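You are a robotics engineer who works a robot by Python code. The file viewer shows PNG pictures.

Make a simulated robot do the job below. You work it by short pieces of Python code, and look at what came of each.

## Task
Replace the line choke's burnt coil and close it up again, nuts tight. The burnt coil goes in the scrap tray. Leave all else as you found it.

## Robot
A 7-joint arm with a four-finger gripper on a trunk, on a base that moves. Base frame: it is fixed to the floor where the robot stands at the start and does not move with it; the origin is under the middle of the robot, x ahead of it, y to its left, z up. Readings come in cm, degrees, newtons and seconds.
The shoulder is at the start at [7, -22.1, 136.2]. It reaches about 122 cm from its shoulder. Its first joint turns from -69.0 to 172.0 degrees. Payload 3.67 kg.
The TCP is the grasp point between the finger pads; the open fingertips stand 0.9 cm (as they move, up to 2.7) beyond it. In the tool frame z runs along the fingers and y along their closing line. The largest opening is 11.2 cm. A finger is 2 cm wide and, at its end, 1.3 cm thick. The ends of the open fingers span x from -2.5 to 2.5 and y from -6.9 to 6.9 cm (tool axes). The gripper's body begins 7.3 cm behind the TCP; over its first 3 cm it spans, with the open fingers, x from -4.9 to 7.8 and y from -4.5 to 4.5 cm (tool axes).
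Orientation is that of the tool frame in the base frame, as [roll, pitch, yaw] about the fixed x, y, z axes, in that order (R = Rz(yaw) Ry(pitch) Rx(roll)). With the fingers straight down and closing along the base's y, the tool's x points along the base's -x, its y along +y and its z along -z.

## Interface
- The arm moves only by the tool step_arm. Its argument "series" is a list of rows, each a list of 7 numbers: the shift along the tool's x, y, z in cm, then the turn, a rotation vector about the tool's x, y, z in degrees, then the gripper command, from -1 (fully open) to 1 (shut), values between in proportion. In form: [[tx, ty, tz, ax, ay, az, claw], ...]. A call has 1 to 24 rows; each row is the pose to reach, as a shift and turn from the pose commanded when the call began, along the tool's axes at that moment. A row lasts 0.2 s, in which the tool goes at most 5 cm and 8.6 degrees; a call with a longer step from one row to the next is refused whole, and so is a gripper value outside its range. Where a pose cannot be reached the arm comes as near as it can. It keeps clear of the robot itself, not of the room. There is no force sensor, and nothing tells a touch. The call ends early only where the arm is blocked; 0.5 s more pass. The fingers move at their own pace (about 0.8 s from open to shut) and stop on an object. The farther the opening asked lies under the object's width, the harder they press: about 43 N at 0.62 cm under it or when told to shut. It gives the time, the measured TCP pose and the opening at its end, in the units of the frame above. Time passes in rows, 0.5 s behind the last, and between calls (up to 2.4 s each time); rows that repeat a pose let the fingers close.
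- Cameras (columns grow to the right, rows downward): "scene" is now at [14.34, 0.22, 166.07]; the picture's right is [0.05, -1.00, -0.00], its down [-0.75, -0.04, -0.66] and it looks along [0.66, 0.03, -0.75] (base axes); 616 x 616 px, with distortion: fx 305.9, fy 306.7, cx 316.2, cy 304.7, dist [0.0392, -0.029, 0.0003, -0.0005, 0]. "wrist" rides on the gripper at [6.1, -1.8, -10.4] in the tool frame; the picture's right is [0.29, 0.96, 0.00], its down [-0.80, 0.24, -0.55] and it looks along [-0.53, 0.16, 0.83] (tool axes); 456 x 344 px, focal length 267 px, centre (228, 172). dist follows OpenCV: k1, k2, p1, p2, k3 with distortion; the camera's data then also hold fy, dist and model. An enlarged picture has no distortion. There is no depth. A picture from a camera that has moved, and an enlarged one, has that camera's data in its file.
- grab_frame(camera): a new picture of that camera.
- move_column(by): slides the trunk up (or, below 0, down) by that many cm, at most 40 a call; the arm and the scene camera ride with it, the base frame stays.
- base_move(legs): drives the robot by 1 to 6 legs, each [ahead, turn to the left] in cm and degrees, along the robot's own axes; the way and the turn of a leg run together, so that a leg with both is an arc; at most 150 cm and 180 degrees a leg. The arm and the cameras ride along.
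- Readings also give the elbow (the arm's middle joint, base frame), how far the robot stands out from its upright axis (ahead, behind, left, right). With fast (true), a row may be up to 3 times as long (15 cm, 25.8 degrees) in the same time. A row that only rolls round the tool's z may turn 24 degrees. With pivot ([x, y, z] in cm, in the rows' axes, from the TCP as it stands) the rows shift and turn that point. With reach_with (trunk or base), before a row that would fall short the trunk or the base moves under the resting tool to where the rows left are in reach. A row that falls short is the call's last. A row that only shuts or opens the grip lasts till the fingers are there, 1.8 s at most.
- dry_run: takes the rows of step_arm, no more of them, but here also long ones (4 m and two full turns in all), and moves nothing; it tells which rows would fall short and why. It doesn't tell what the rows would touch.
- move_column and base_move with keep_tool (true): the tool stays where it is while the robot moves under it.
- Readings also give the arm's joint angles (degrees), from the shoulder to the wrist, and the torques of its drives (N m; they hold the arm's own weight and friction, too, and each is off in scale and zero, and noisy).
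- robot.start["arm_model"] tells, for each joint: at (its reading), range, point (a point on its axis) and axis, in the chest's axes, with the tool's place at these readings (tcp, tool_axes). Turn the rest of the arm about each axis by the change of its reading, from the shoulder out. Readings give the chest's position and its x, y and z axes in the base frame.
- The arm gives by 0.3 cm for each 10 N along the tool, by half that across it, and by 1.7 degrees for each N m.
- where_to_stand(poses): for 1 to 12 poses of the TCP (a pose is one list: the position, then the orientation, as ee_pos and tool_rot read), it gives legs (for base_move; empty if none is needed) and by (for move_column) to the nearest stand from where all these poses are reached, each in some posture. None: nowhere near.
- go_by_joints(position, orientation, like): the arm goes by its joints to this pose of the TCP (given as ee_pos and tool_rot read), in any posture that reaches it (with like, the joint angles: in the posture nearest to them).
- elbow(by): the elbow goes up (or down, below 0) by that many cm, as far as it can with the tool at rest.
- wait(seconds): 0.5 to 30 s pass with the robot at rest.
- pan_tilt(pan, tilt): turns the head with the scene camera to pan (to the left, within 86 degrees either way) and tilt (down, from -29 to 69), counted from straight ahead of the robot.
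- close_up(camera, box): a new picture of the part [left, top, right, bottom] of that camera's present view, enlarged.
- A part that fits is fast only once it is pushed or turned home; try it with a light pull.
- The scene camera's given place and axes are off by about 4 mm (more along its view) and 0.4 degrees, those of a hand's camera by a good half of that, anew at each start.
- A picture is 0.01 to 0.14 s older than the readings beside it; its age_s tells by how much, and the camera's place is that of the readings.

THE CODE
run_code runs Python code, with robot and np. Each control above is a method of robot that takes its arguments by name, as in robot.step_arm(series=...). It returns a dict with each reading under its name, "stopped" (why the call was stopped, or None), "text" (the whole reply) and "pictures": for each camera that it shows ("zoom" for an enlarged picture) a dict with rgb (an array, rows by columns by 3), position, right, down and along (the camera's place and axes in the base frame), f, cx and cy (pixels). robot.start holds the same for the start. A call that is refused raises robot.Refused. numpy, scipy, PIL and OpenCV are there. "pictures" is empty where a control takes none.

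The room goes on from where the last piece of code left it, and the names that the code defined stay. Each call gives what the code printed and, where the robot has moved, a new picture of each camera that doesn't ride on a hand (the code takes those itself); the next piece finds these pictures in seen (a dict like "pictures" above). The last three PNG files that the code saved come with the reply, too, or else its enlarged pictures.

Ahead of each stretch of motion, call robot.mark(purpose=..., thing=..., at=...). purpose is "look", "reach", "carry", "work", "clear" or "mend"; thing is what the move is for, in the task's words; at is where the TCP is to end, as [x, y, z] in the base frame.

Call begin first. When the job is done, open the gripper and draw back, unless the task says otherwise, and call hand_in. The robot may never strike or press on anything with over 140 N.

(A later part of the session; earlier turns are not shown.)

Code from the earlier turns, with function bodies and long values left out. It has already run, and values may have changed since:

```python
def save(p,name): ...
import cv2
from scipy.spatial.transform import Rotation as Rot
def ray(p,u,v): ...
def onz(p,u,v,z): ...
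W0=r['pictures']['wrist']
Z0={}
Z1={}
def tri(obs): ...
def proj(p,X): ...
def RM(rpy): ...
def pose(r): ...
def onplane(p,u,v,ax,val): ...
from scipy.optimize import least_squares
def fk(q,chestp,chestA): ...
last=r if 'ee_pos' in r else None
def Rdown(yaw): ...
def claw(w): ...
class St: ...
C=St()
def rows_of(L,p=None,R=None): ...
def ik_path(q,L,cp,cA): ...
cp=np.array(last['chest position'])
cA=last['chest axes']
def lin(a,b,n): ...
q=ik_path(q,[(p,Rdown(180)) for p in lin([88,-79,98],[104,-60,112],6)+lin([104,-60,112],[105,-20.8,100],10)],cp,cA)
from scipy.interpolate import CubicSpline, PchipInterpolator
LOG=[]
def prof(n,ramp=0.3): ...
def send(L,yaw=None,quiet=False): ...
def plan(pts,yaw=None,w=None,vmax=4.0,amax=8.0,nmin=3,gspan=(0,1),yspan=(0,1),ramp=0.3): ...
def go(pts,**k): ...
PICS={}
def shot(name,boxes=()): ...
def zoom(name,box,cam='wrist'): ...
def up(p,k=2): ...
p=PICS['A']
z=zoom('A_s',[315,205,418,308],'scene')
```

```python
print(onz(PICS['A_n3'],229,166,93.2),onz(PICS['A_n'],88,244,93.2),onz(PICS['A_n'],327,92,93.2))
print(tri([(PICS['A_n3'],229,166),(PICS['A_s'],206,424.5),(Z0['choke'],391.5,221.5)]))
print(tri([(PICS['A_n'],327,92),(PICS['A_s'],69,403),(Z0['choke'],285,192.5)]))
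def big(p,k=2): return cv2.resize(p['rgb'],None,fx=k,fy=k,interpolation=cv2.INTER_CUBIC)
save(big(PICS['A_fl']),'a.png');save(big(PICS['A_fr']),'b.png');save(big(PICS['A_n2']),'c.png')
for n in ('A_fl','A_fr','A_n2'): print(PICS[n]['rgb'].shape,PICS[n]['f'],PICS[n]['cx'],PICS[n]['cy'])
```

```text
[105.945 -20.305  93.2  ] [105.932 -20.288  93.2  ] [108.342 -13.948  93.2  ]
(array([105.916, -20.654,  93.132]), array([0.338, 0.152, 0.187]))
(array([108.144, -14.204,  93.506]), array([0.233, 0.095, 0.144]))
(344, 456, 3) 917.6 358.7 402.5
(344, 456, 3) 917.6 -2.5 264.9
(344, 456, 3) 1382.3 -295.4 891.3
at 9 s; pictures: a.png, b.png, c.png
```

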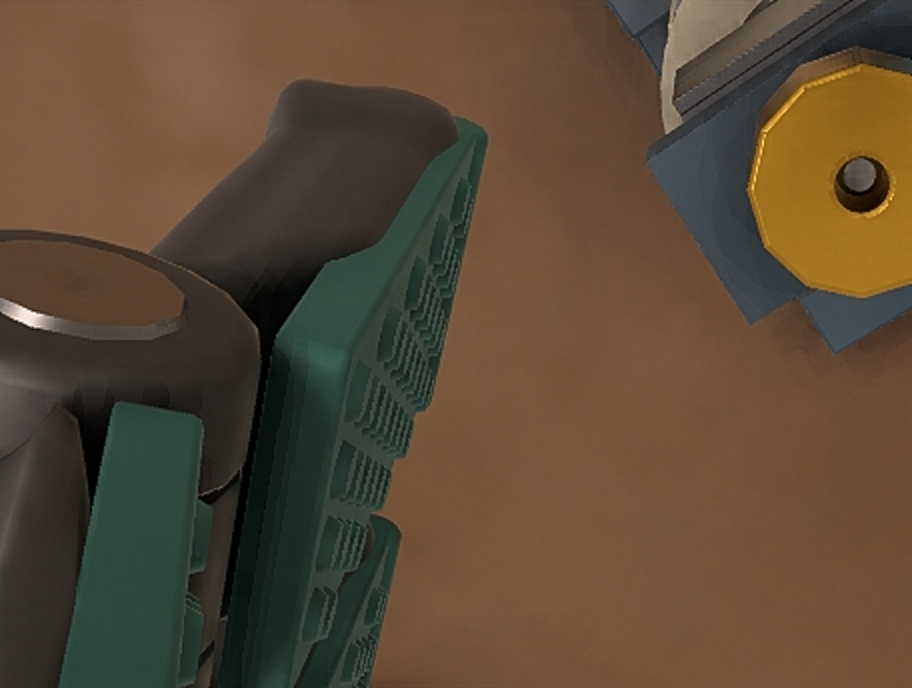

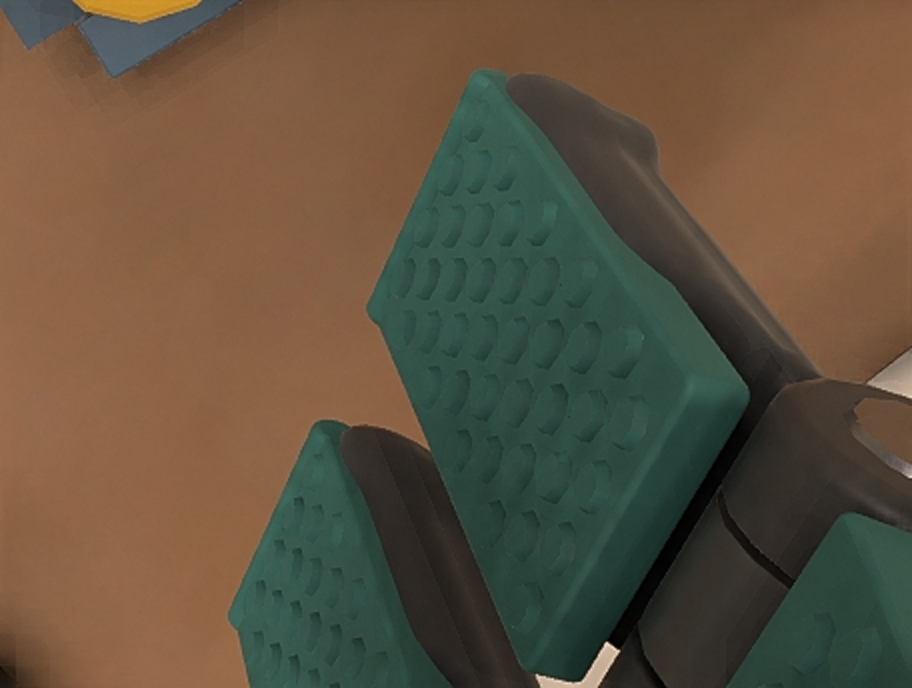

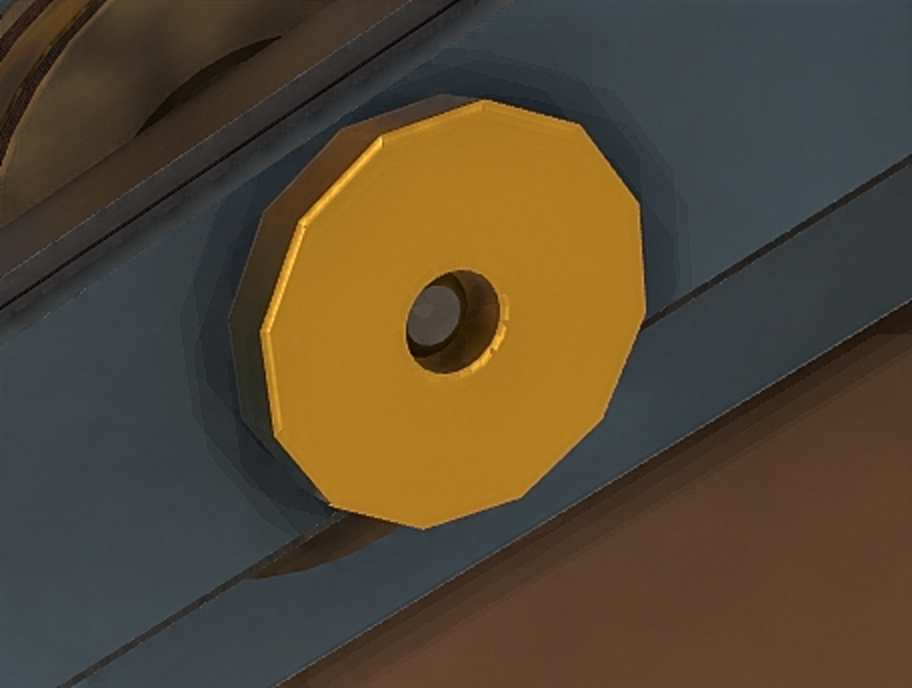

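```python
CT=dict(position=np.array([6.05,-1.83,-10.4]),right=np.array([0.289,0.957,0.0]),down=np.array([-0.798,0.241,-0.552]),along=np.array([-0.529,0.1595,0.8335]))
def intool(p,ct=None):
    q=dict(CT if ct is None else ct);q.update(f=p['f'],cx=p['cx'],cy=p['cy']);return q
for n,u,v,x in [('A_fr',478,72,2.5),('A_fr',367,312,.5),('A_fr',315,423,-.5),('A_fr',229,618,-2.5),('A_fl',487,132,2.5),('A_fl',428,410,.5),('A_fl',400,530,-.5)]:
    print(n,onplane(intool(PICS[n]),u/2,v/2,0,x))
go([(105.8,-20.6,99.5)],yaw=15)
p=shot('B'); save(up(p),'a.png'); print({k:v for k,v in p.items() if k!='rgb'})
def zat(name,X,half=44,ref=None):
    u,v=proj(PICS[ref],X); hh=half*344/456
    u=np.clip(u,half,456-half);v=np.clip(v,hh,344-hh)
    return zoom(name,[u-half,v-hh,u+half,v+hh])
save(big(zat('B_n3',[105.9,-20.5,93.2],ref='B')),'b.png')
save(zoom('B_s',[300,220,403,323],'scene'),'c.png')
```

```text
A_fr [2.5   3.082 3.181]
A_fr [0.5   2.969 2.88 ]
A_fr [-0.5    2.904  2.72 ]
A_fr [-2.5    2.894  2.606]
A_fl [ 2.5   -2.468  3.089]
A_fl [ 0.5   -2.426  2.721]
A_fl [-0.5   -2.431  2.663]
t 12.4 stop None P [105.75 -20.25  99.45] P-C [-0.05  0.35 -0.05] dR [ 0.123 -0.07   0.3  ] open 5.07 
   q [129.1, -14.5, -8.8, 113.8, 46.9, -22.4, 125.9] tq [45.26, 5.25, -5.83, -5.21, -0.02, -0.11, 0.17]
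{'position': array([111.03, -16.88, 109.85]), 'right': array([ 0.529, -0.849, -0.003]), 'down': array([-0.706, -0.442,  0.554]), 'along': array([-0.471, -0.291, -0.833]), 'f': 266.8, 'cx': 228.0, 'cy': 172.0, 'age_s': 0.042, 'P': array([105.75, -20.25,  99.45]), 'R': array([[ 0.965,  0.264,  0.001],
       [ 0.264, -0.965,  0.002],
       [ 0.002, -0.002, -1.   ]]), 'open': 5.07}
at 12 s; pictures: scene, a.png, b.png, c.png
```

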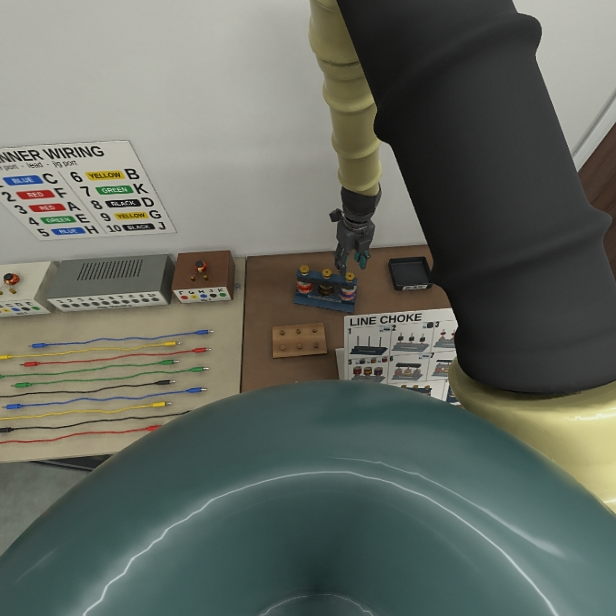

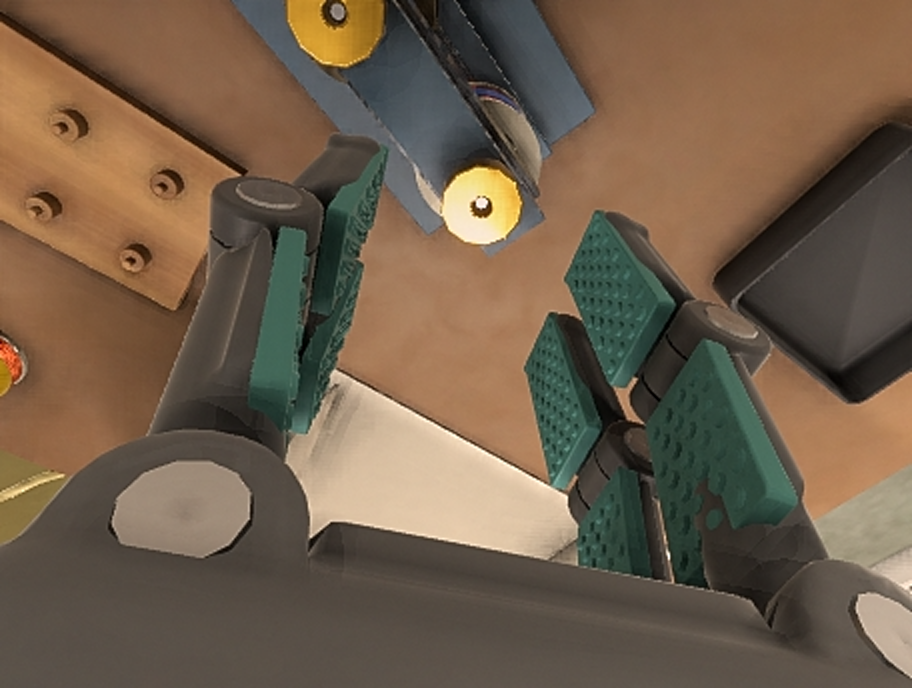

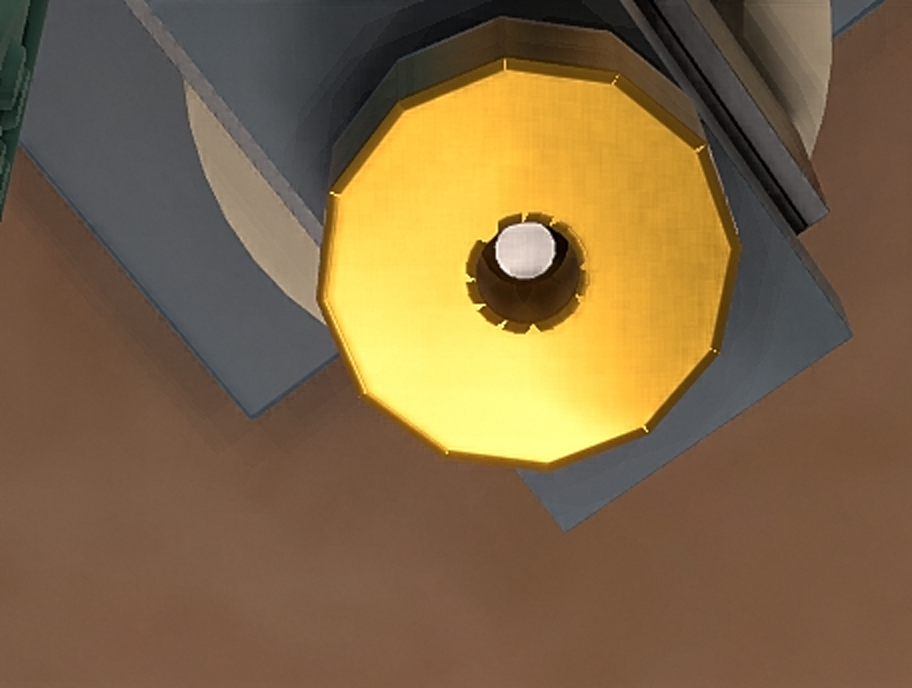

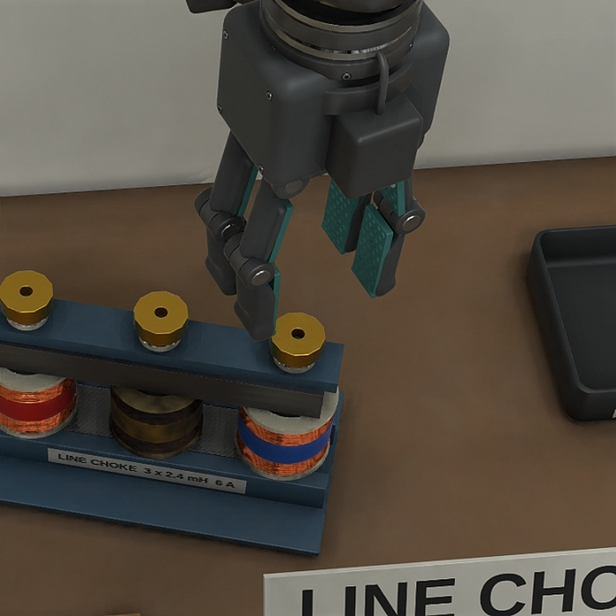

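```python
save(big(zat('B_n2',[108.3,-14,93.2],ref='B')),'a.png')
save(big(zoom('B_peg',[0,40,152,155])),'b.png')
save(big(zoom('B_mid',[200,20,320,135])),'c.png')
for n in ('B_n3','B_n2','B_peg','B_mid','B_s'): print(n,PICS[n]['box'],PICS[n]['position'],PICS[n]['f'])
```

```text
B_n3 [np.float64(190.15305997468707), np.float64(77.22961423563547), np.float64(278.15305997468704), np.float64(143.61557914791618)] [111.03 -16.88 109.85] 1369.6
B_n2 [np.float64(112.29541332248937), np.float64(0.0), np.float64(200.29541332248937), np.float64(66.3859649122807)] [111.03 -16.88 109.85] 1382.3
B_peg [0, 40, 152, 155] [111.03 -16.88 109.85] 797.9
B_mid [200, 20, 320, 135] [111.03 -16.88 109.85] 797.9
B_s [300, 220, 403, 323] [ 51.56  -1.18 164.83] 1832.8
at 12 s; pictures: a.png, b.png, c.png
```

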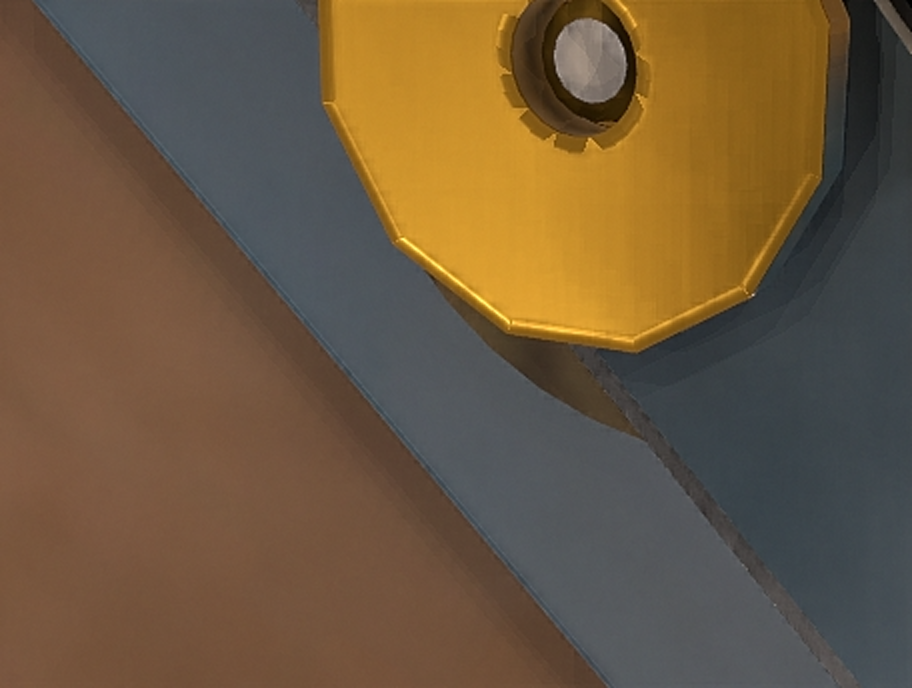

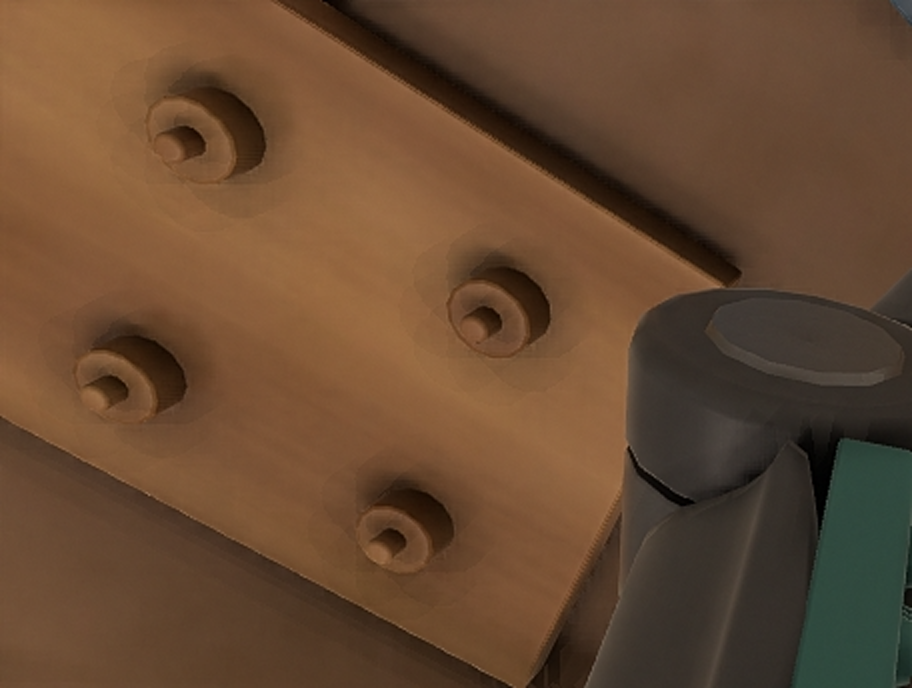

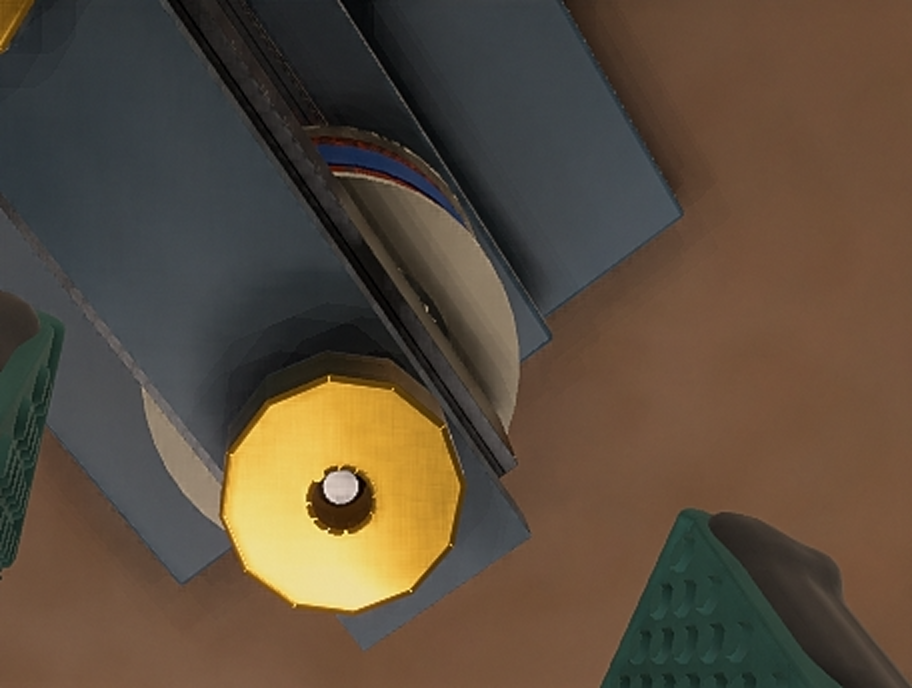

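```python
save(big(PICS['A_n3']),'a.png');save(big(PICS['A_n']),'b.png')
```

```text
at 12 s; pictures: a.png, b.png
```

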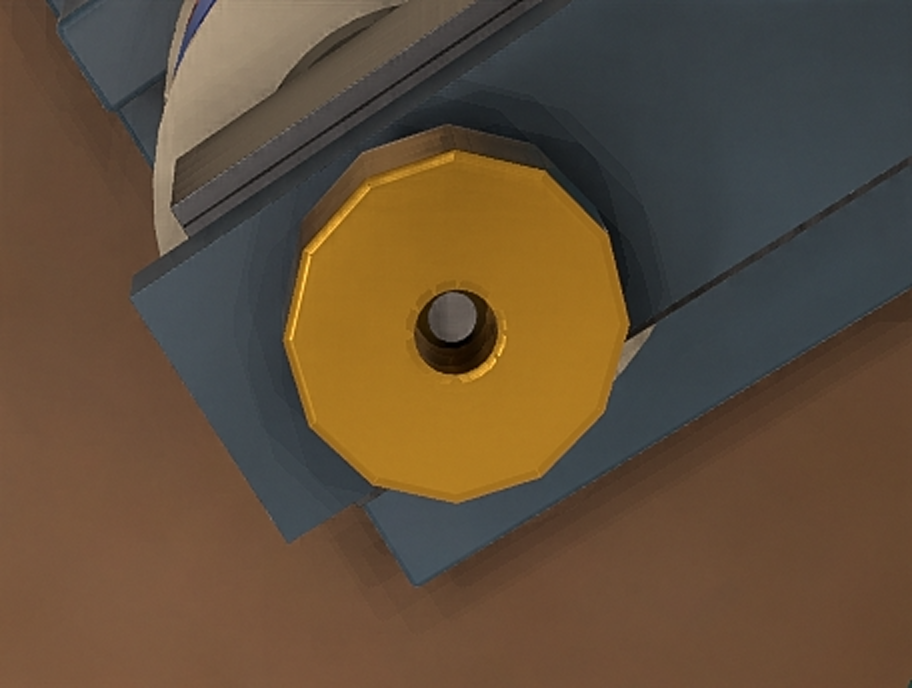

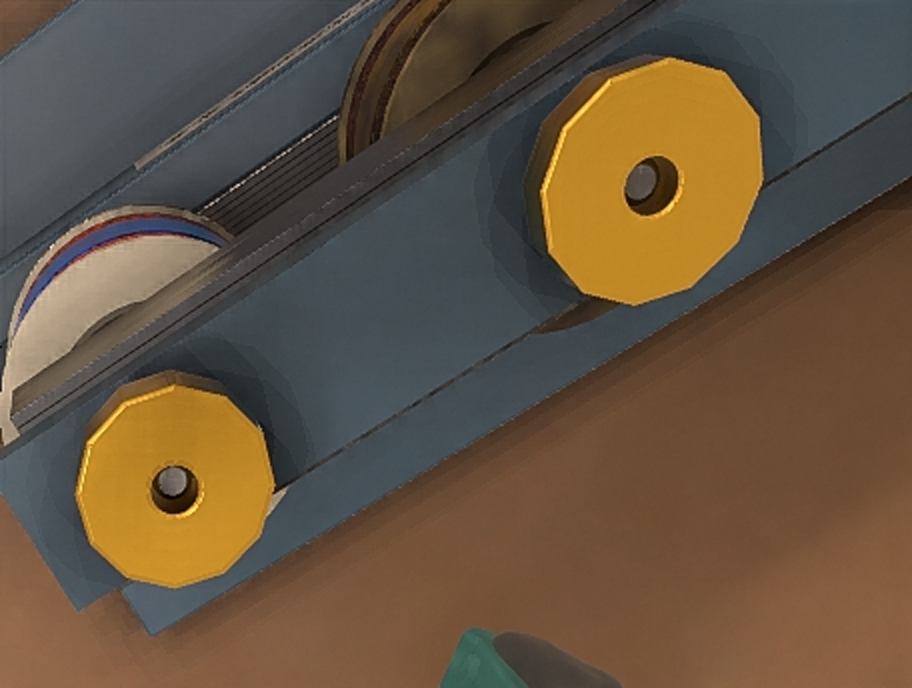

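```python
OBS=[]  # (point, picture, u, v, sigma_px, view id, cam)
def ob(pt,pn,u,v,s=1.0,k=2):
    p=PICS[pn] if isinstance(pn,str) else pn
    cam='s' if p['position'][2]>140 else 'w'
    OBS.append((pt,p,u/k,v/k,s,cam+str(np.round(p['position'],2))+str(np.round(p['along'],3)),cam))
ob('n3','A_n3',457,332);ob('n3','B_n3',527,273);ob('n2','A_n2',453.5,321);ob('n2','B_n2',574,63,1.5)
ob('s3','A_n3',452,316);ob('s3','B_n3',525,250);ob('s2','A_n2',433,314);ob('s2','B_n2',590,60)
ob('barFR','A_n3',131,297);ob('barFR','B_n3',566,531);ob('barBR','A_n3',290,543);ob('barBR','B_n3',852,336)
ob('baseBR','A_n3',417,586,1.5);ob('baseBR','B_mid',683,214);ob('baseFR','B_n3',253,418,1.5);ob('baseFR','A',394,53,0.7)
for n,a,b in [('n1',(181,165),(122,118.5)),('n2',(285,192.5),(310,147.5)),('n3',(391.5,221.5),(500,176.5)),('baseFL',(100,341),(32,401)),('barBR',(427,242),(564,191)),('barBL',(153,168),(71,116))]:
    ob(n,Z0['choke'],*a,1.5,1);ob(n,Z1['ch2'],*b,1.5,1)
ob('baseFR',Z1['ch2'],532,481,1.5,1);ob('barFR',Z1['ch2'],557,249,1.5,1);ob('baseBR',Z1['ch2'],568,257,2,1)
ob('n1','B_s',25,291,1,1);ob('n2','B_s',161,312.5,1,1);ob('n3','B_s',298,333.5,1,1);ob('baseFR','B_s',321,551,1.5,1);ob('barBR','B_s',344,345,1.5,1)
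ob('n2','A_s',69,403,1,1);ob('n3','A_s',206,424.5,1,1)
for n,a,b in [('pB1',(233.5,160),(152,249)),('pB2',(311,169),(250,241)),('pB3',(389.5,177),(348,233)),('pF1',(223.5,221),(155,342)),('pF2',(303.5,229),(256.5,334)),('pF3',(384,237),(356.5,325.5))]:
    ob(n,Z0['board'],*a,1.5,1);ob(n,Z1['board'],*b,1.5,1)
ob('pB2','B_peg',166,150,1.5);ob('pB3','B_peg',474,330,1.5);ob('pF2','B_peg',93,398,1.5);ob('pF3','B_peg',379,551,1.5)
# fingers: (picture,u,v,x,side,opening key)
FO=[(W0,222,122,2.5,-1,11.21),(W0,220,215,.5,-1,11.21),(W0,215,260,-.5,-1,11.21),(W0,742,276,2.5,1,11.21),(W0,693,345,.5,1,11.21),(W0,675,378,-.5,1,11.21),(W0,637,430,-2.5,1,11.21)]
FO+=[(PICS[n],u,v,x,s,5.07) for n,u,v,x,s in [('A_fr',478,72,2.5,1),('A_fr',367,312,.5,1),('A_fr',315,423,-.5,1),('A_fr',229,618,-2.5,1),('A_fl',487,132,2.5,-1),('A_fl',428,410,.5,-1),('A_fl',400,530,-.5,-1)]]
def corr(p,m,n=None):
    A=np.c_[p['right'],p['down'],p['along']]; U,_,Vt=np.linalg.svd(A);A=U@Vt
    o=p['position']+A@m[:3];A=A@Rot.from_rotvec(np.radians(m[3:6])).as_matrix()
    if n is not None: o=o+n[:3];A=Rot.from_rotvec(np.radians(n[3:])).as_matrix()@A
    q=dict(p);q.update(position=o,right=A[:,0],down=A[:,1],along=A[:,2]);return q
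PT={};MW=np.zeros(6);MS=np.zeros(6);EXTRA=[]
def bundle(verbose=True):
    global MW,MS,VN,TIP,COV
    pts=sorted({o[0] for o in OBS});views=sorted({o[5] for o in OBS});ops=sorted({f[5] for f in FO})
    for n in pts:
        if n not in PT:
            oo=[(o[1],o[2],o[3]) for o in OBS if o[0]==n]
            PT[n]=tri(oo)[0] if len(oo)>1 else onz(*oo[0],90)
    x0=np.r_[MW,MS,np.zeros(6*len(views)),np.concatenate([PT[n] for n in pts]),np.full(len(ops),2.),0.1,0.05]
    iv={v:12+6*i for i,v in enumerate(views)};ip={n:12+6*len(views)+3*i for i,n in enumerate(pts)};io={o:12+6*len(views)+3*len(pts)+i for i,o in enumerate(ops)}
    def res(x):
        R=[x[:3]/0.2,x[3:6]/0.25,x[6:9]/0.45,x[9:12]/0.4]
        for v in views: R+= [x[iv[v]:iv[v]+3]/(0.04 if v[0]=='w' else 0.08),x[iv[v]+3:iv[v]+6]/0.06]
        cache={}
        for n,p,u,v,s,vid,cam in OBS:
            if id(p) not in cache: cache[id(p)]=corr(p,x[:6] if cam=='w' else x[6:12],x[iv[vid]:iv[vid]+6])
            R.append((proj(cache[id(p)],x[ip[n]:ip[n]+3])-[u,v])/s)
        for p,u,v,xx,sd,op in FO:
            rr=x[-1]*(1 if xx in(2.5,-.5) else -1)
            R.append((proj(corr(intool(p),x[:6]),[xx-rr,sd*(op/2+x[-2]),x[io[op]]])-[u/2,v/2])/(p['f']*0.04/14+0.5))
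        R.append([(x[-1]-0.03)/0.05,(x[-2]-0.1)/0.1])
        for f in EXTRA: R.append(np.atleast_1d(f(lambda n:x[ip[n]:ip[n]+3])))
        return np.concatenate(R)
    s=least_squares(res,x0,loss='soft_l1',f_scale=2);x=s.x;MW=x[:6];MS=x[6:12]
    COV=np.sqrt(np.diag(np.linalg.pinv(s.jac.T@s.jac)))
    VN={v:x[iv[v]:iv[v]+6] for v in views};TIP={o:x[io[o]] for o in ops}
    for n in pts: PT[n]=x[ip[n]:ip[n]+3].copy()
    print('rms',np.sqrt(np.mean(s.fun**2)),'max',np.abs(s.fun).max());print('MW',MW,COV[:6]);print('MS',MS,COV[6:12]);print('tip',TIP,x[-2:])
    if verbose:
        for n in pts: print(n,PT[n],COV[ip[n]:ip[n]+3])
        for v in views: print(v,VN[v])
bundle()
```

```text
rms 0.4287464541980004 max 2.5452784253181044
MW [-0.151  0.156  0.163  0.035 -0.346  0.1  ] [0.039 0.123 0.178 0.145 0.148 0.135]
MS [ 0.097 -0.041 -0.235 -0.306 -0.169 -0.188] [0.292 0.324 0.366 0.201 0.174 0.187]
tip {5.07: np.float64(2.2372260313023618), 11.21: np.float64(0.5233850143148834)} [0.043 0.014]
barBL [112.836  -5.944  90.723] [0.38  0.095 0.498]
barBR [106.347 -23.404  90.531] [0.04  0.05  0.262]
barFR [103.93  -22.511  90.434] [0.041 0.048 0.261]
baseBR [110.017 -25.405  80.954] [0.063 0.072 0.351]
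baseFL [107.394  -3.007  80.103] [0.327 0.11  0.514]
baseFR [ 99.878 -21.53   80.978] [0.063 0.062 0.303]
n1 [110.975  -7.645  92.455] [0.333 0.084 0.466]
n2 [108.498 -14.202  92.391] [0.043 0.051 0.251]
n3 [106.    -20.725  92.389] [0.037 0.044 0.252]
pB1 [96.077  1.736 82.834] [0.285 0.125 0.459]
pB2 [95.703 -3.224 82.721] [0.091 0.102 0.275]
pB3 [95.33  -8.214 82.662] [0.087 0.088 0.278]
pF1 [91.095  2.154 82.485] [0.261 0.129 0.435]
pF2 [90.557 -2.817 82.682] [0.105 0.106 0.273]
pF3 [90.172 -7.784 82.653] [0.101 0.094 0.275]
s2 [108.496 -14.199  91.896] [0.042 0.052 0.256]
s3 [105.99  -20.735  91.891] [0.038 0.044 0.255]
s[ 14.34   0.22 166.07][ 0.66   0.035 -0.75 ] [ 0.003 -0.023 -0.007 -0.011  0.008 -0.015]
s[ 51.55  -1.29 164.92][ 0.538 -0.094 -0.838] [-0.    -0.002  0.001 -0.003 -0.    -0.   ]
s[ 51.56  -1.18 164.83][ 0.538 -0.094 -0.838] [ 0.005  0.006 -0.001  0.015 -0.002 -0.003]
s[ 51.57  -2.1  164.92][ 0.538 -0.09  -0.838] [-0.005  0.016  0.015  0.001 -0.002  0.023]
w[101.14 -16.72 115.29][ 0.327 -0.44  -0.836] [-0.008  0.026 -0.013  0.008  0.007  0.003]
w[111.03 -16.88 109.85][-0.471 -0.291 -0.833] [ 0.007 -0.026  0.012 -0.007 -0.006 -0.006]
at 12 s; pictures: none, as the robot has not moved
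```

```python
C.p=C.p+np.array([-0.05,0.33,-0.06])
def wc(p): return corr(p,MW)
def sc(p): return corr(p,MS)
def tcp_of(p):
    A=np.c_[p['right'],p['down'],p['along']];B=np.c_[CT['right'],CT['down'],CT['along']]
    U,_,Vt=np.linalg.svd(A@B.T);R=U@Vt
    return p['position']-R@CT['position'],R
def zat(name,X,half=44,ref=None):
    u,v=proj(wc(PICS[ref]),X); hh=half*344/456
    u=np.clip(u,half,456-half);v=np.clip(v,hh,344-hh)
    return zoom(name,[u-half,v-hh,u+half,v+hh])
def mk(p,Xs,k=2,cam=None):
    im=big(p,k).copy();q=(cam or wc)(p)
    for X in Xs:
        u,v=proj(q,X)*k;cv2.drawMarker(im,(int(round(u-.5)),int(round(v-.5))),(255,0,0),cv2.MARKER_CROSS,14,1)
    return im
n3=PT['n3'].copy()
robot.mark(purpose='reach',thing='right nut',at=[n3[0],n3[1],93.8])
go([(n3[0],n3[1],93.8)],yaw=-22,w=4.4)
p=shot('C');print(tcp_of(p)[0]); save(up(p),'a.png')
save(mk(zat('C_n3',n3,half=57,ref='C'),[n3,PT['s3']]),'b.png')
save(zoom('C_s',[300,220,403,323],'scene'),'c.png')
```

```text
t 14.2 stop None P [105.92 -20.86  93.84] P-C [-0.08  -0.135  0.04 ] dR [-0.018  0.223  0.1  ] open 4.4 
   q [122.0, -18.2, -12.9, 111.0, 61.8, -23.5, 150.7] tq [46.81, 4.73, -6.72, -3.99, -0.05, 0.03, 0.16]
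[105.925 -20.841  93.86 ]
at 14 s; pictures: scene, a.png, b.png, c.png
```

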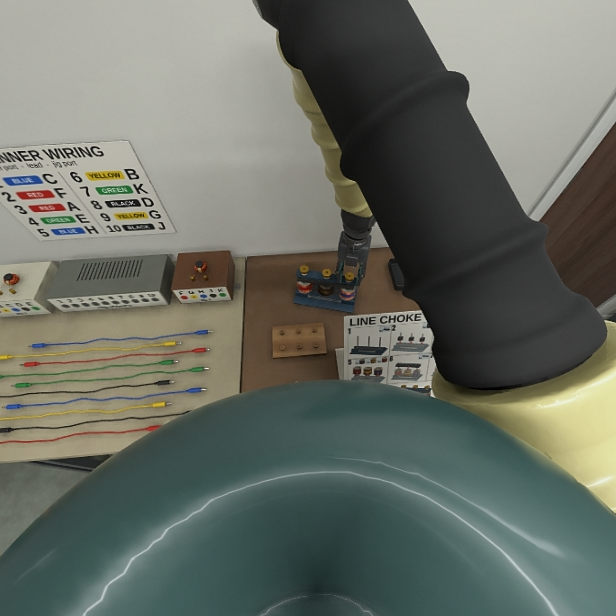

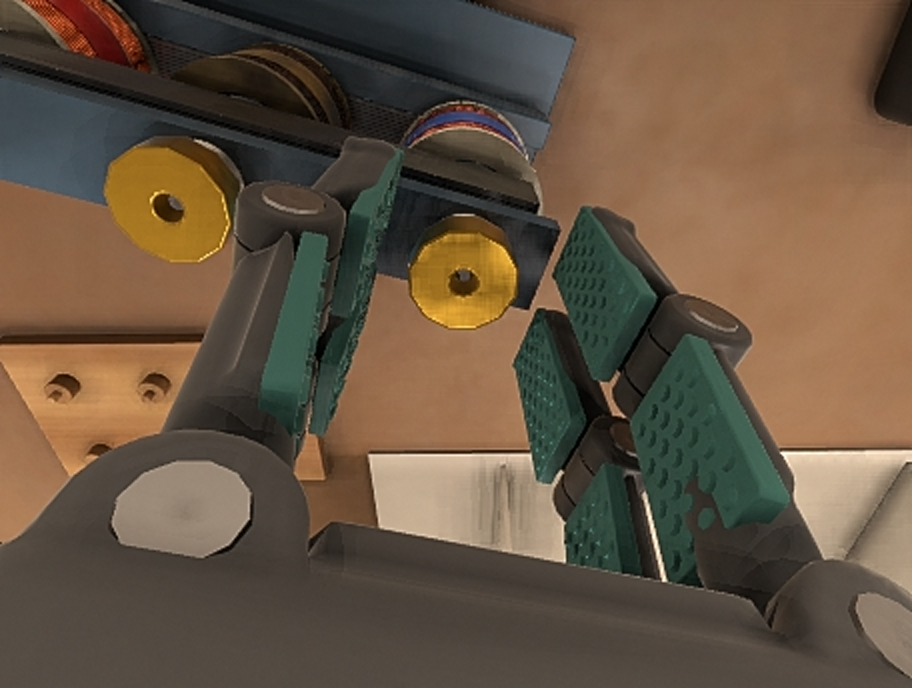

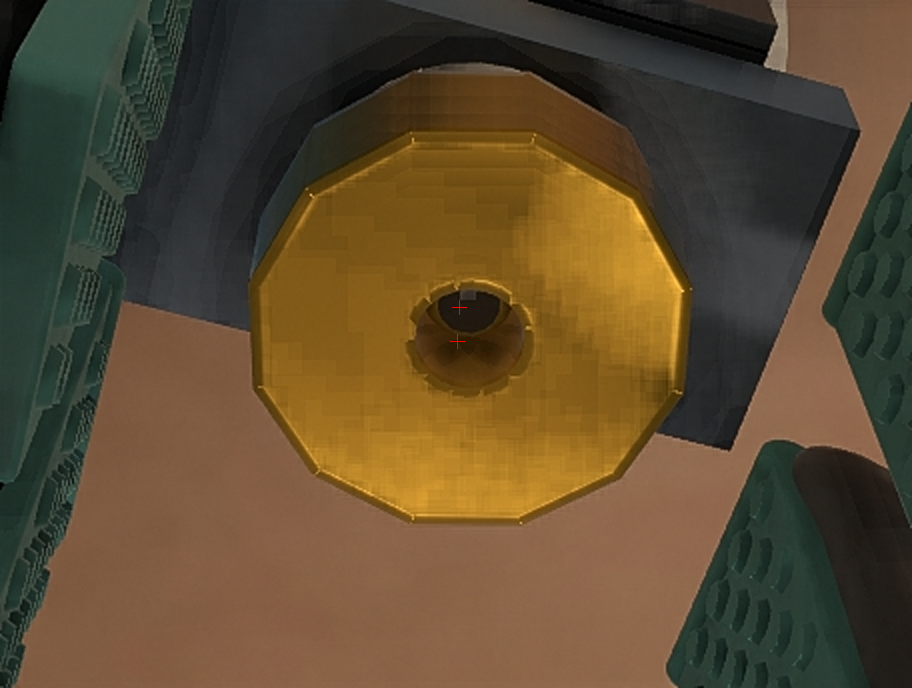

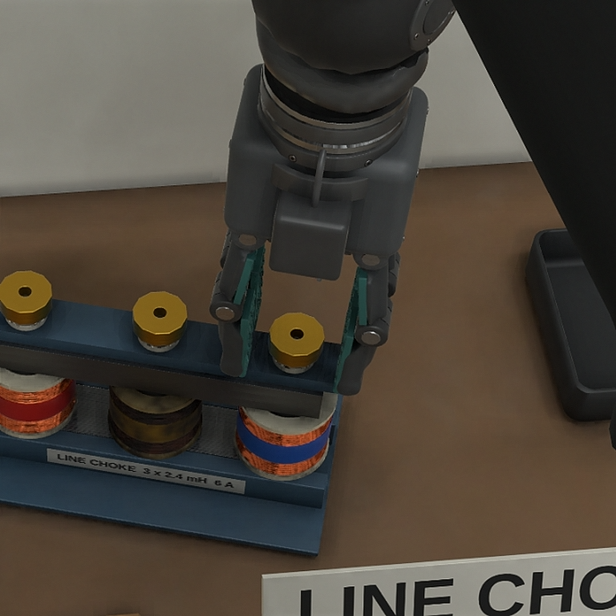

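```python
save(mk(zat('C_n2',PT['n2'],half=50,ref='C'),[PT['n2']]),'a.png')
save(mk(zoom('C_peg',[0,160,100,235]),[PT['pB2'],PT['pB3']]),'b.png')
save(mk(zoom('C_base',[220,0,320,75]),[PT['baseBR']]),'c.png')
```

```text
at 14 s; pictures: a.png, b.png, c.png
```

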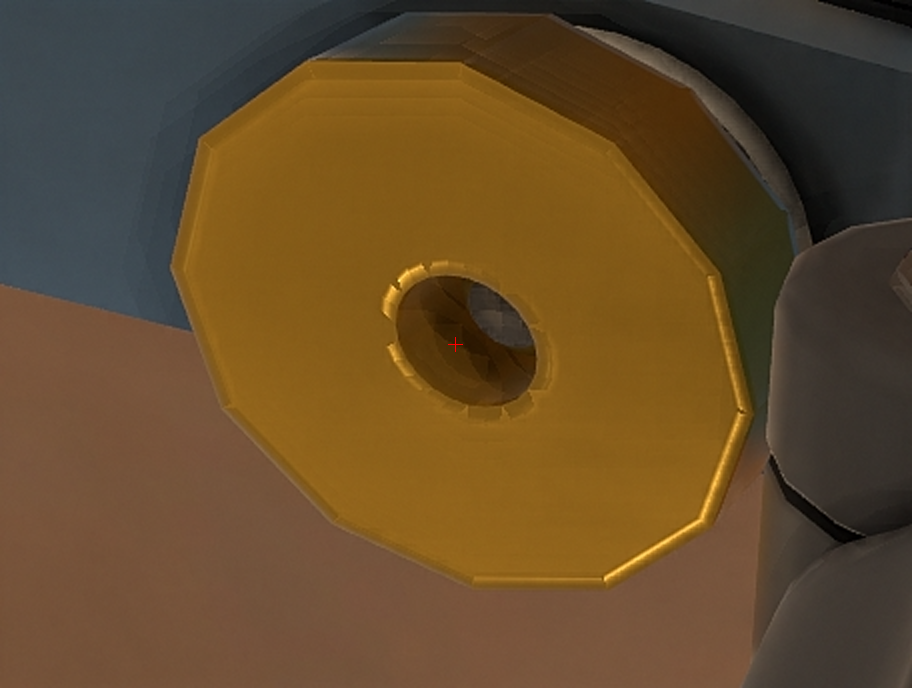

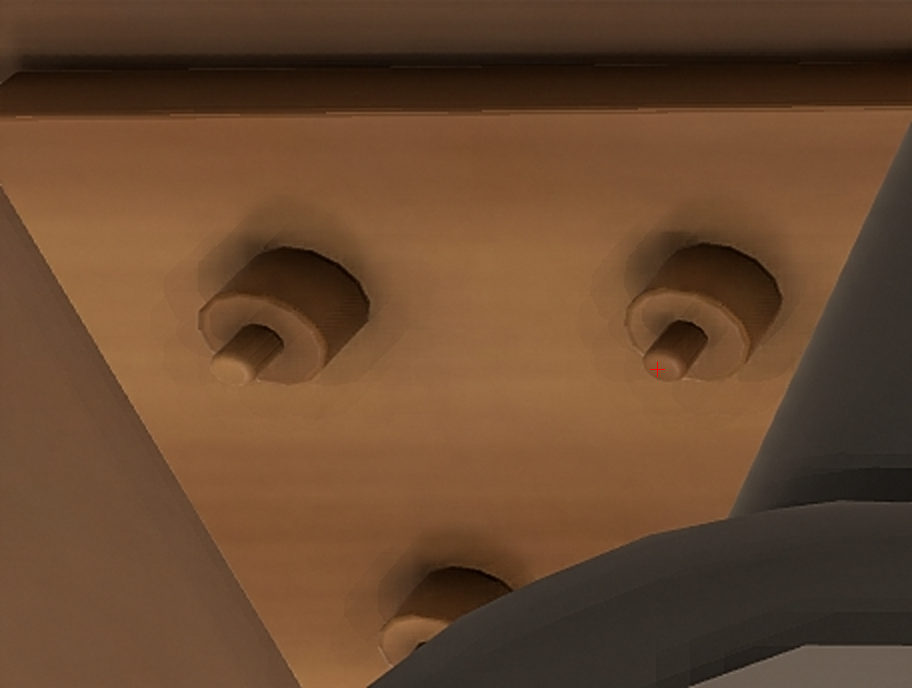

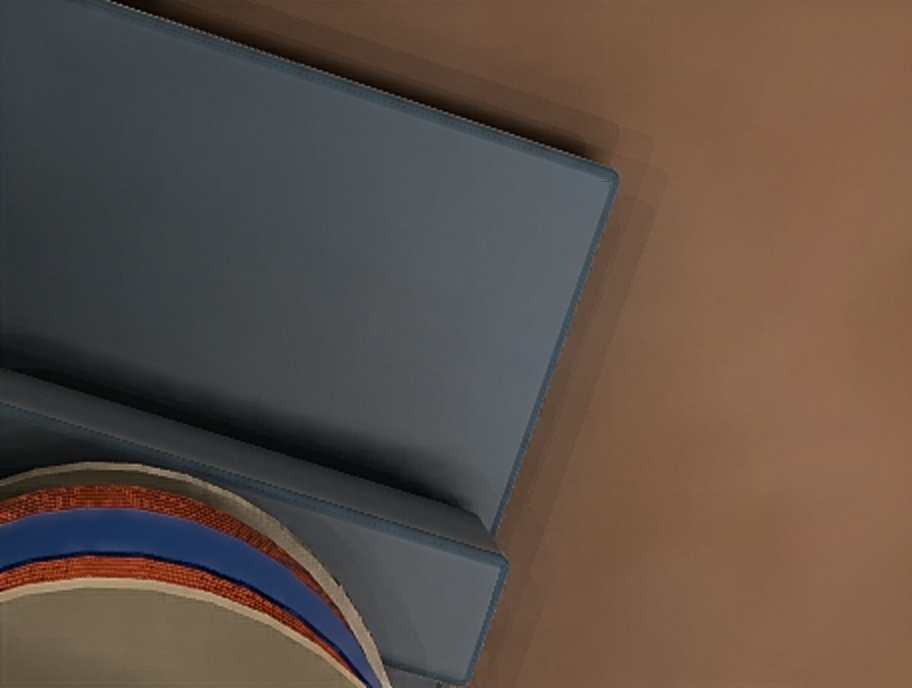

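```python
ob('n3','C_n3',470,337);ob('barBR','C_n3',859,130);ob('barFR','C_n3',731,450);ob('n2','C_n2',467,341);ob('baseBR','C_base',618,177,1.5)
ob('pB2','C_peg',227,372,2);ob('pB3','C_peg',661,367,2)
ob('n1','C_s',24.5,291.5,1,1);ob('n2','C_s',160,312.5,1,1);ob('n3','C_s',297,333.5,1,1)
EXTRA=[lambda g:[(g('n1')[2]-g('n2')[2])/0.02,(g('n3')[2]-g('n2')[2])/0.02,*((g('n1')+g('n3')-2*g('n2'))[:2]/0.04)],
       lambda g:[(g(a)[2]-g('pB2')[2])/0.03 for a in('pB1','pB3','pF1','pF2','pF3')],
       lambda g:np.r_[(g('pB1')+g('pB3')-2*g('pB2'))[:2],(g('pF1')+g('pF3')-2*g('pF2'))[:2],(g('pF1')-g('pB1')-g('pF2')+g('pB2'))[:2]]/0.02]
bundle()
def toolpt(p,u,v,z,k=2):
    return onz(corr(intool(p),MW),u/k,v/k,z)
Pc,Rc=tcp_of(PICS['C']);print(Rc.T@(PT['n3']-Pc))
q=wc(PICS['C_n3']);zt=PT['n3'][2]
V=np.array([onz(q,u/2,v/2,zt-0.04) for u,v in [(413,131),(536,132),(641,191),(692,289),(683,397),(622,479),(522,524),(411,524),(313,474),(253,388),(250,287),(306,190)]])
c=V.mean(0);print(c,np.linalg.norm(V-c,axis=1),np.degrees(np.arctan2(*(V-c)[:,1::-1].T))%30)
o,d=ray(q,417/2,70/2); X=V[0]; t=((X-o)[:2]@d[:2])/(d[:2]@d[:2]);print('bottom',o+t*d)
print(np.linalg.norm(onz(q,414/2,337/2,zt)-onz(q,525/2,337/2,zt)))
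```

```text
rms 9.744626887724225 max 105.07617713828301
MW [-0.173  0.182  0.21   0.2   -0.269  0.089] [0.034 0.127 0.184 0.129 0.127 0.128]
MS [ 0.074 -0.129 -0.184 -0.376 -0.16  -0.047] [0.281 0.318 0.333 0.196 0.167 0.162]
tip {5.07: np.float64(2.2555699254284476), 11.21: np.float64(0.5422773568842348)} [0.036 0.018]
barBL [112.848  -5.973  90.658] [0.37  0.087 0.482]
barBR [106.349 -23.446  90.396] [0.034 0.039 0.247]
barFR [103.918 -22.541  90.352] [0.035 0.038 0.246]
baseBR [110.053 -25.474  80.7  ] [0.046 0.054 0.313]
baseFL [107.397  -3.009  80.054] [0.32  0.098 0.499]
baseFR [ 99.877 -21.541  80.835] [0.055 0.054 0.282]
n1 [111.012  -7.676  92.314] [0.06  0.065 0.24 ]
n2 [108.491 -14.215  92.308] [0.036 0.043 0.239]
n3 [105.995 -20.755  92.297] [0.032 0.035 0.239]
pB1 [96.157  1.79  82.667] [0.095 0.102 0.259]
pB2 [95.755 -3.172 82.663] [0.078 0.083 0.257]
pB3 [95.355 -8.135 82.661] [0.074 0.076 0.258]
pF1 [90.987  2.16  82.662] [0.105 0.106 0.259]
pF2 [90.585 -2.804 82.655] [0.09  0.088 0.258]
pF3 [90.185 -7.77  82.649] [0.087 0.08  0.258]
s2 [108.496 -14.201  91.803] [0.037 0.044 0.246]
s3 [105.983 -20.762  91.802] [0.033 0.037 0.245]
s[ 14.34   0.22 166.07][ 0.66   0.035 -0.75 ] [ 0.022 -0.014  0.002 -0.    -0.01  -0.011]
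s[ 51.55  -1.29 164.92][ 0.538 -0.094 -0.838] [-0.004 -0.005  0.    -0.005  0.003 -0.001]
s[ 51.56  -1.18 164.83][ 0.538 -0.094 -0.838] [-0.002  0.003 -0.004  0.009  0.005 -0.001]
s[ 51.56  -1.25 164.84][ 0.538 -0.094 -0.838] [-0.006  0.003 -0.003  0.003  0.006  0.002]
s[ 51.57  -2.1  164.92][ 0.538 -0.09  -0.838] [-0.006  0.015  0.015  0.001  0.002  0.015]
w[101.14 -16.72 115.29][ 0.327 -0.44  -0.836] [-0.018  0.002 -0.006 -0.029  0.009  0.001]
w[111.03 -16.88 109.85][-0.471 -0.291 -0.833] [ 0.022 -0.058  0.034  0.039  0.01  -0.053]
w[112.27 -21.41 104.23][-0.554  0.05  -0.831] [-0.004  0.053 -0.03  -0.059 -0.016  0.044]
[ 0.041 -0.107  1.563]
[105.95  -20.791  92.257] [1.409 1.412 1.417 1.402 1.408 1.412 1.395 1.404 1.401 1.41  1.399 1.401] [8.914 9.269 9.163 9.182 8.175 9.369 9.325 9.111 8.637 8.786 9.885 9.481]
bottom [107.34  -20.583  91.242]
0.6876759943053999
at 14 s; pictures: none, as the robot has not moved
```

```python
def resid(th=2.5):
    nm={id(v):k for k,v in PICS.items()}
    for n,p,u,v,s,vid,cam in OBS:
        e=proj(corr(p,MW if cam=='w' else MS,VN[vid]),PT[n])-[u,v]
        if np.abs(e).max()/s>th: print(n,nm.get(id(p)),e,s)
resid()
for n in ('C','C_n3','C_n2','C_peg','C_base'): p=PICS[n];print(n,p['position'],p['f'],p['cx'],p['cy'],p.get('box'))
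```

```text
baseFR A [-0.402  1.948] 0.7
pB2 C_peg [209.976  -0.91 ] 2
pB3 C_peg [210.152   0.168] 2
C [112.27 -21.41 104.23] 266.8 228.0 172.0 None
C_n3 [112.27 -21.41 104.23] 1067.0 220.0 292.0 [np.float64(173.2468676630253), np.float64(98.74313045385304), np.float64(287.24686766302534), np.float64(184.74313045385304)]
C_n2 [112.27 -21.41 104.23] 1216.4 889.2 479.8 [np.float64(32.93863271791918), np.float64(66.79003892590407), np.float64(132.93863271791918), np.float64(142.22863541713212)]
C_peg [112.27 -21.41 104.23] 1216.4 1039.7 55.7 [0, 160, 100, 235]
C_base [112.27 -21.41 104.23] 1216.4 36.5 784.3 [220, 0, 320, 75]
at 14 s; pictures: none, as the robot has not moved
```

```python
OBS[:]=[o for o in OBS if not(o[1] is PICS['C_peg'])]
ob('pB1','C_peg',227,372,2);ob('pB2','C_peg',661,367,2)
bundle();resid()
print(Rc.T@(PT['n3']-Pc))
X=toolpt(PICS['C_n3'],470,337,Pc[2]-PT['n3'][2]);print('nut in tool',X)
```

```text
rms 0.42455615237266114 max 2.5976146661595783
MW [-0.162  0.158  0.18   0.04  -0.313  0.108] [0.034 0.122 0.178 0.12  0.126 0.129]
MS [ 0.102 -0.098 -0.232 -0.352 -0.156 -0.191] [0.282 0.314 0.332 0.193 0.167 0.16 ]
tip {5.07: np.float64(2.228770490740853), 11.21: np.float64(0.5211191033481337)} [0.037 0.016]
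barBL [112.838  -5.972  90.678] [0.369 0.086 0.476]
barBR [106.353 -23.446  90.47 ] [0.034 0.036 0.238]
barFR [103.927 -22.541  90.429] [0.035 0.035 0.237]
baseBR [110.027 -25.451  80.891] [0.044 0.051 0.3  ]
baseFL [107.379  -3.035  80.068] [0.32  0.097 0.493]
baseFR [ 99.873 -21.569  80.929] [0.055 0.052 0.272]
n1 [111.005  -7.682  92.358] [0.059 0.063 0.231]
n2 [108.498 -14.226  92.356] [0.036 0.041 0.23 ]
n3 [106.002 -20.761  92.35 ] [0.032 0.033 0.23 ]
pB1 [96.114  1.735 82.681] [0.087 0.097 0.249]
pB2 [95.715 -3.249 82.668] [0.074 0.08  0.248]
pB3 [95.317 -8.237 82.661] [0.074 0.071 0.249]
pF1 [90.955  2.133 82.666] [0.101 0.103 0.249]
pF2 [90.557 -2.848 82.664] [0.088 0.086 0.249]
pF3 [90.161 -7.827 82.66 ] [0.087 0.078 0.249]
s2 [108.498 -14.222  91.863] [0.037 0.041 0.237]
s3 [105.989 -20.767  91.858] [0.033 0.035 0.236]
s[ 14.34   0.22 166.07][ 0.66   0.035 -0.75 ] [ 0.008 -0.022 -0.006 -0.008  0.006 -0.015]
s[ 51.55  -1.29 164.92][ 0.538 -0.094 -0.838] [-0.001 -0.003  0.002 -0.003 -0.    -0.001]
s[ 51.56  -1.18 164.83][ 0.538 -0.094 -0.838] [ 0.003  0.004 -0.003  0.012 -0.    -0.003]
s[ 51.56  -1.25 164.84][ 0.538 -0.094 -0.838] [-0.001  0.004 -0.001  0.005  0.001  0.   ]
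s[ 51.57  -2.1  164.92][ 0.538 -0.09  -0.838] [-0.006  0.015  0.017 -0.002 -0.001  0.024]
w[101.14 -16.72 115.29][ 0.327 -0.44  -0.836] [-0.017  0.011 -0.009 -0.011  0.016  0.005]
w[111.03 -16.88 109.85][-0.471 -0.291 -0.833] [ 0.022 -0.047  0.017 -0.008 -0.003  0.001]
w[112.27 -21.41 104.23][-0.554  0.05  -0.831] [-0.005  0.033 -0.01  -0.009 -0.009 -0.015]
baseFR A [-0.674  1.818] 0.7
[ 0.049 -0.104  1.51 ]
nut in tool [ 0.065 -0.072  1.51 ]
at 14 s; pictures: none, as the robot has not moved
```

```python
def grip(w,p=None,quiet=False):
    return send([(C.p if p is None else np.array(p,float),C.R,claw(w))],quiet=quiet)
def roll(dyaw,dz=0,w=None,step=23.0,ramp=0.2,dxy=(0,0),quiet=False,pre=()):
    for n in range(2,25):
        s=prof(n,ramp)
        if np.abs(np.diff(s)).max()*abs(dyaw)<=step: break
    g=C.g if w is None else claw(w)
    L=list(pre)+[(C.p+np.array([dxy[0],dxy[1],dz])*t,Rdown(C.yaw+dyaw*t),g) for t in s[1:]]
    return send(L,C.yaw+dyaw,quiet)
robot.mark(purpose='work',thing='right nut',at=[106.0,-20.76,93.8])
grip(0,C.p+[0.04,0.02,-0.05])
roll(40,0.02,step=12)
p=shot('D');print(tcp_of(p)[0]); save(mk(p,[PT[k] for k in('n2','n3','barBR','baseBR','barFR')]),'a.png')
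save(mk(zat('D_n3',PT['n3'],half=57,ref='D'),[PT['n3'],PT['barBR']]),'b.png')
save(mk(zoom('D_s',[280,230,383,333],'scene'),[PT[k] for k in('n1','n2','baseFL','baseFR')],1,sc),'c.png')
```

```text
t 15.2 stop None P [105.95 -20.82  93.83] P-C [-0.09  -0.115  0.08 ] dR [0.075 0.186 0.2  ] open 2.57 
   q [122.0, -18.1, -12.9, 111.0, 61.8, -23.6, 150.6] tq [46.29, 6.05, -7.63, -3.9, 0.02, 0.14, 0.3]
t 16.4 stop None P [105.96 -20.85  93.84] P-C [-0.08  -0.145  0.07 ] dR [-0.157  0.159  0.3  ] open 2.57 
   q [123.1, -12.3, -8.0, 111.0, 47.4, -18.1, 121.8] tq [46.56, 4.59, -4.8, -4.36, -0.02, 0.18, 0.2]
[105.933 -20.771  93.762]
at 16 s; pictures: scene, a.png, b.png, c.png
```

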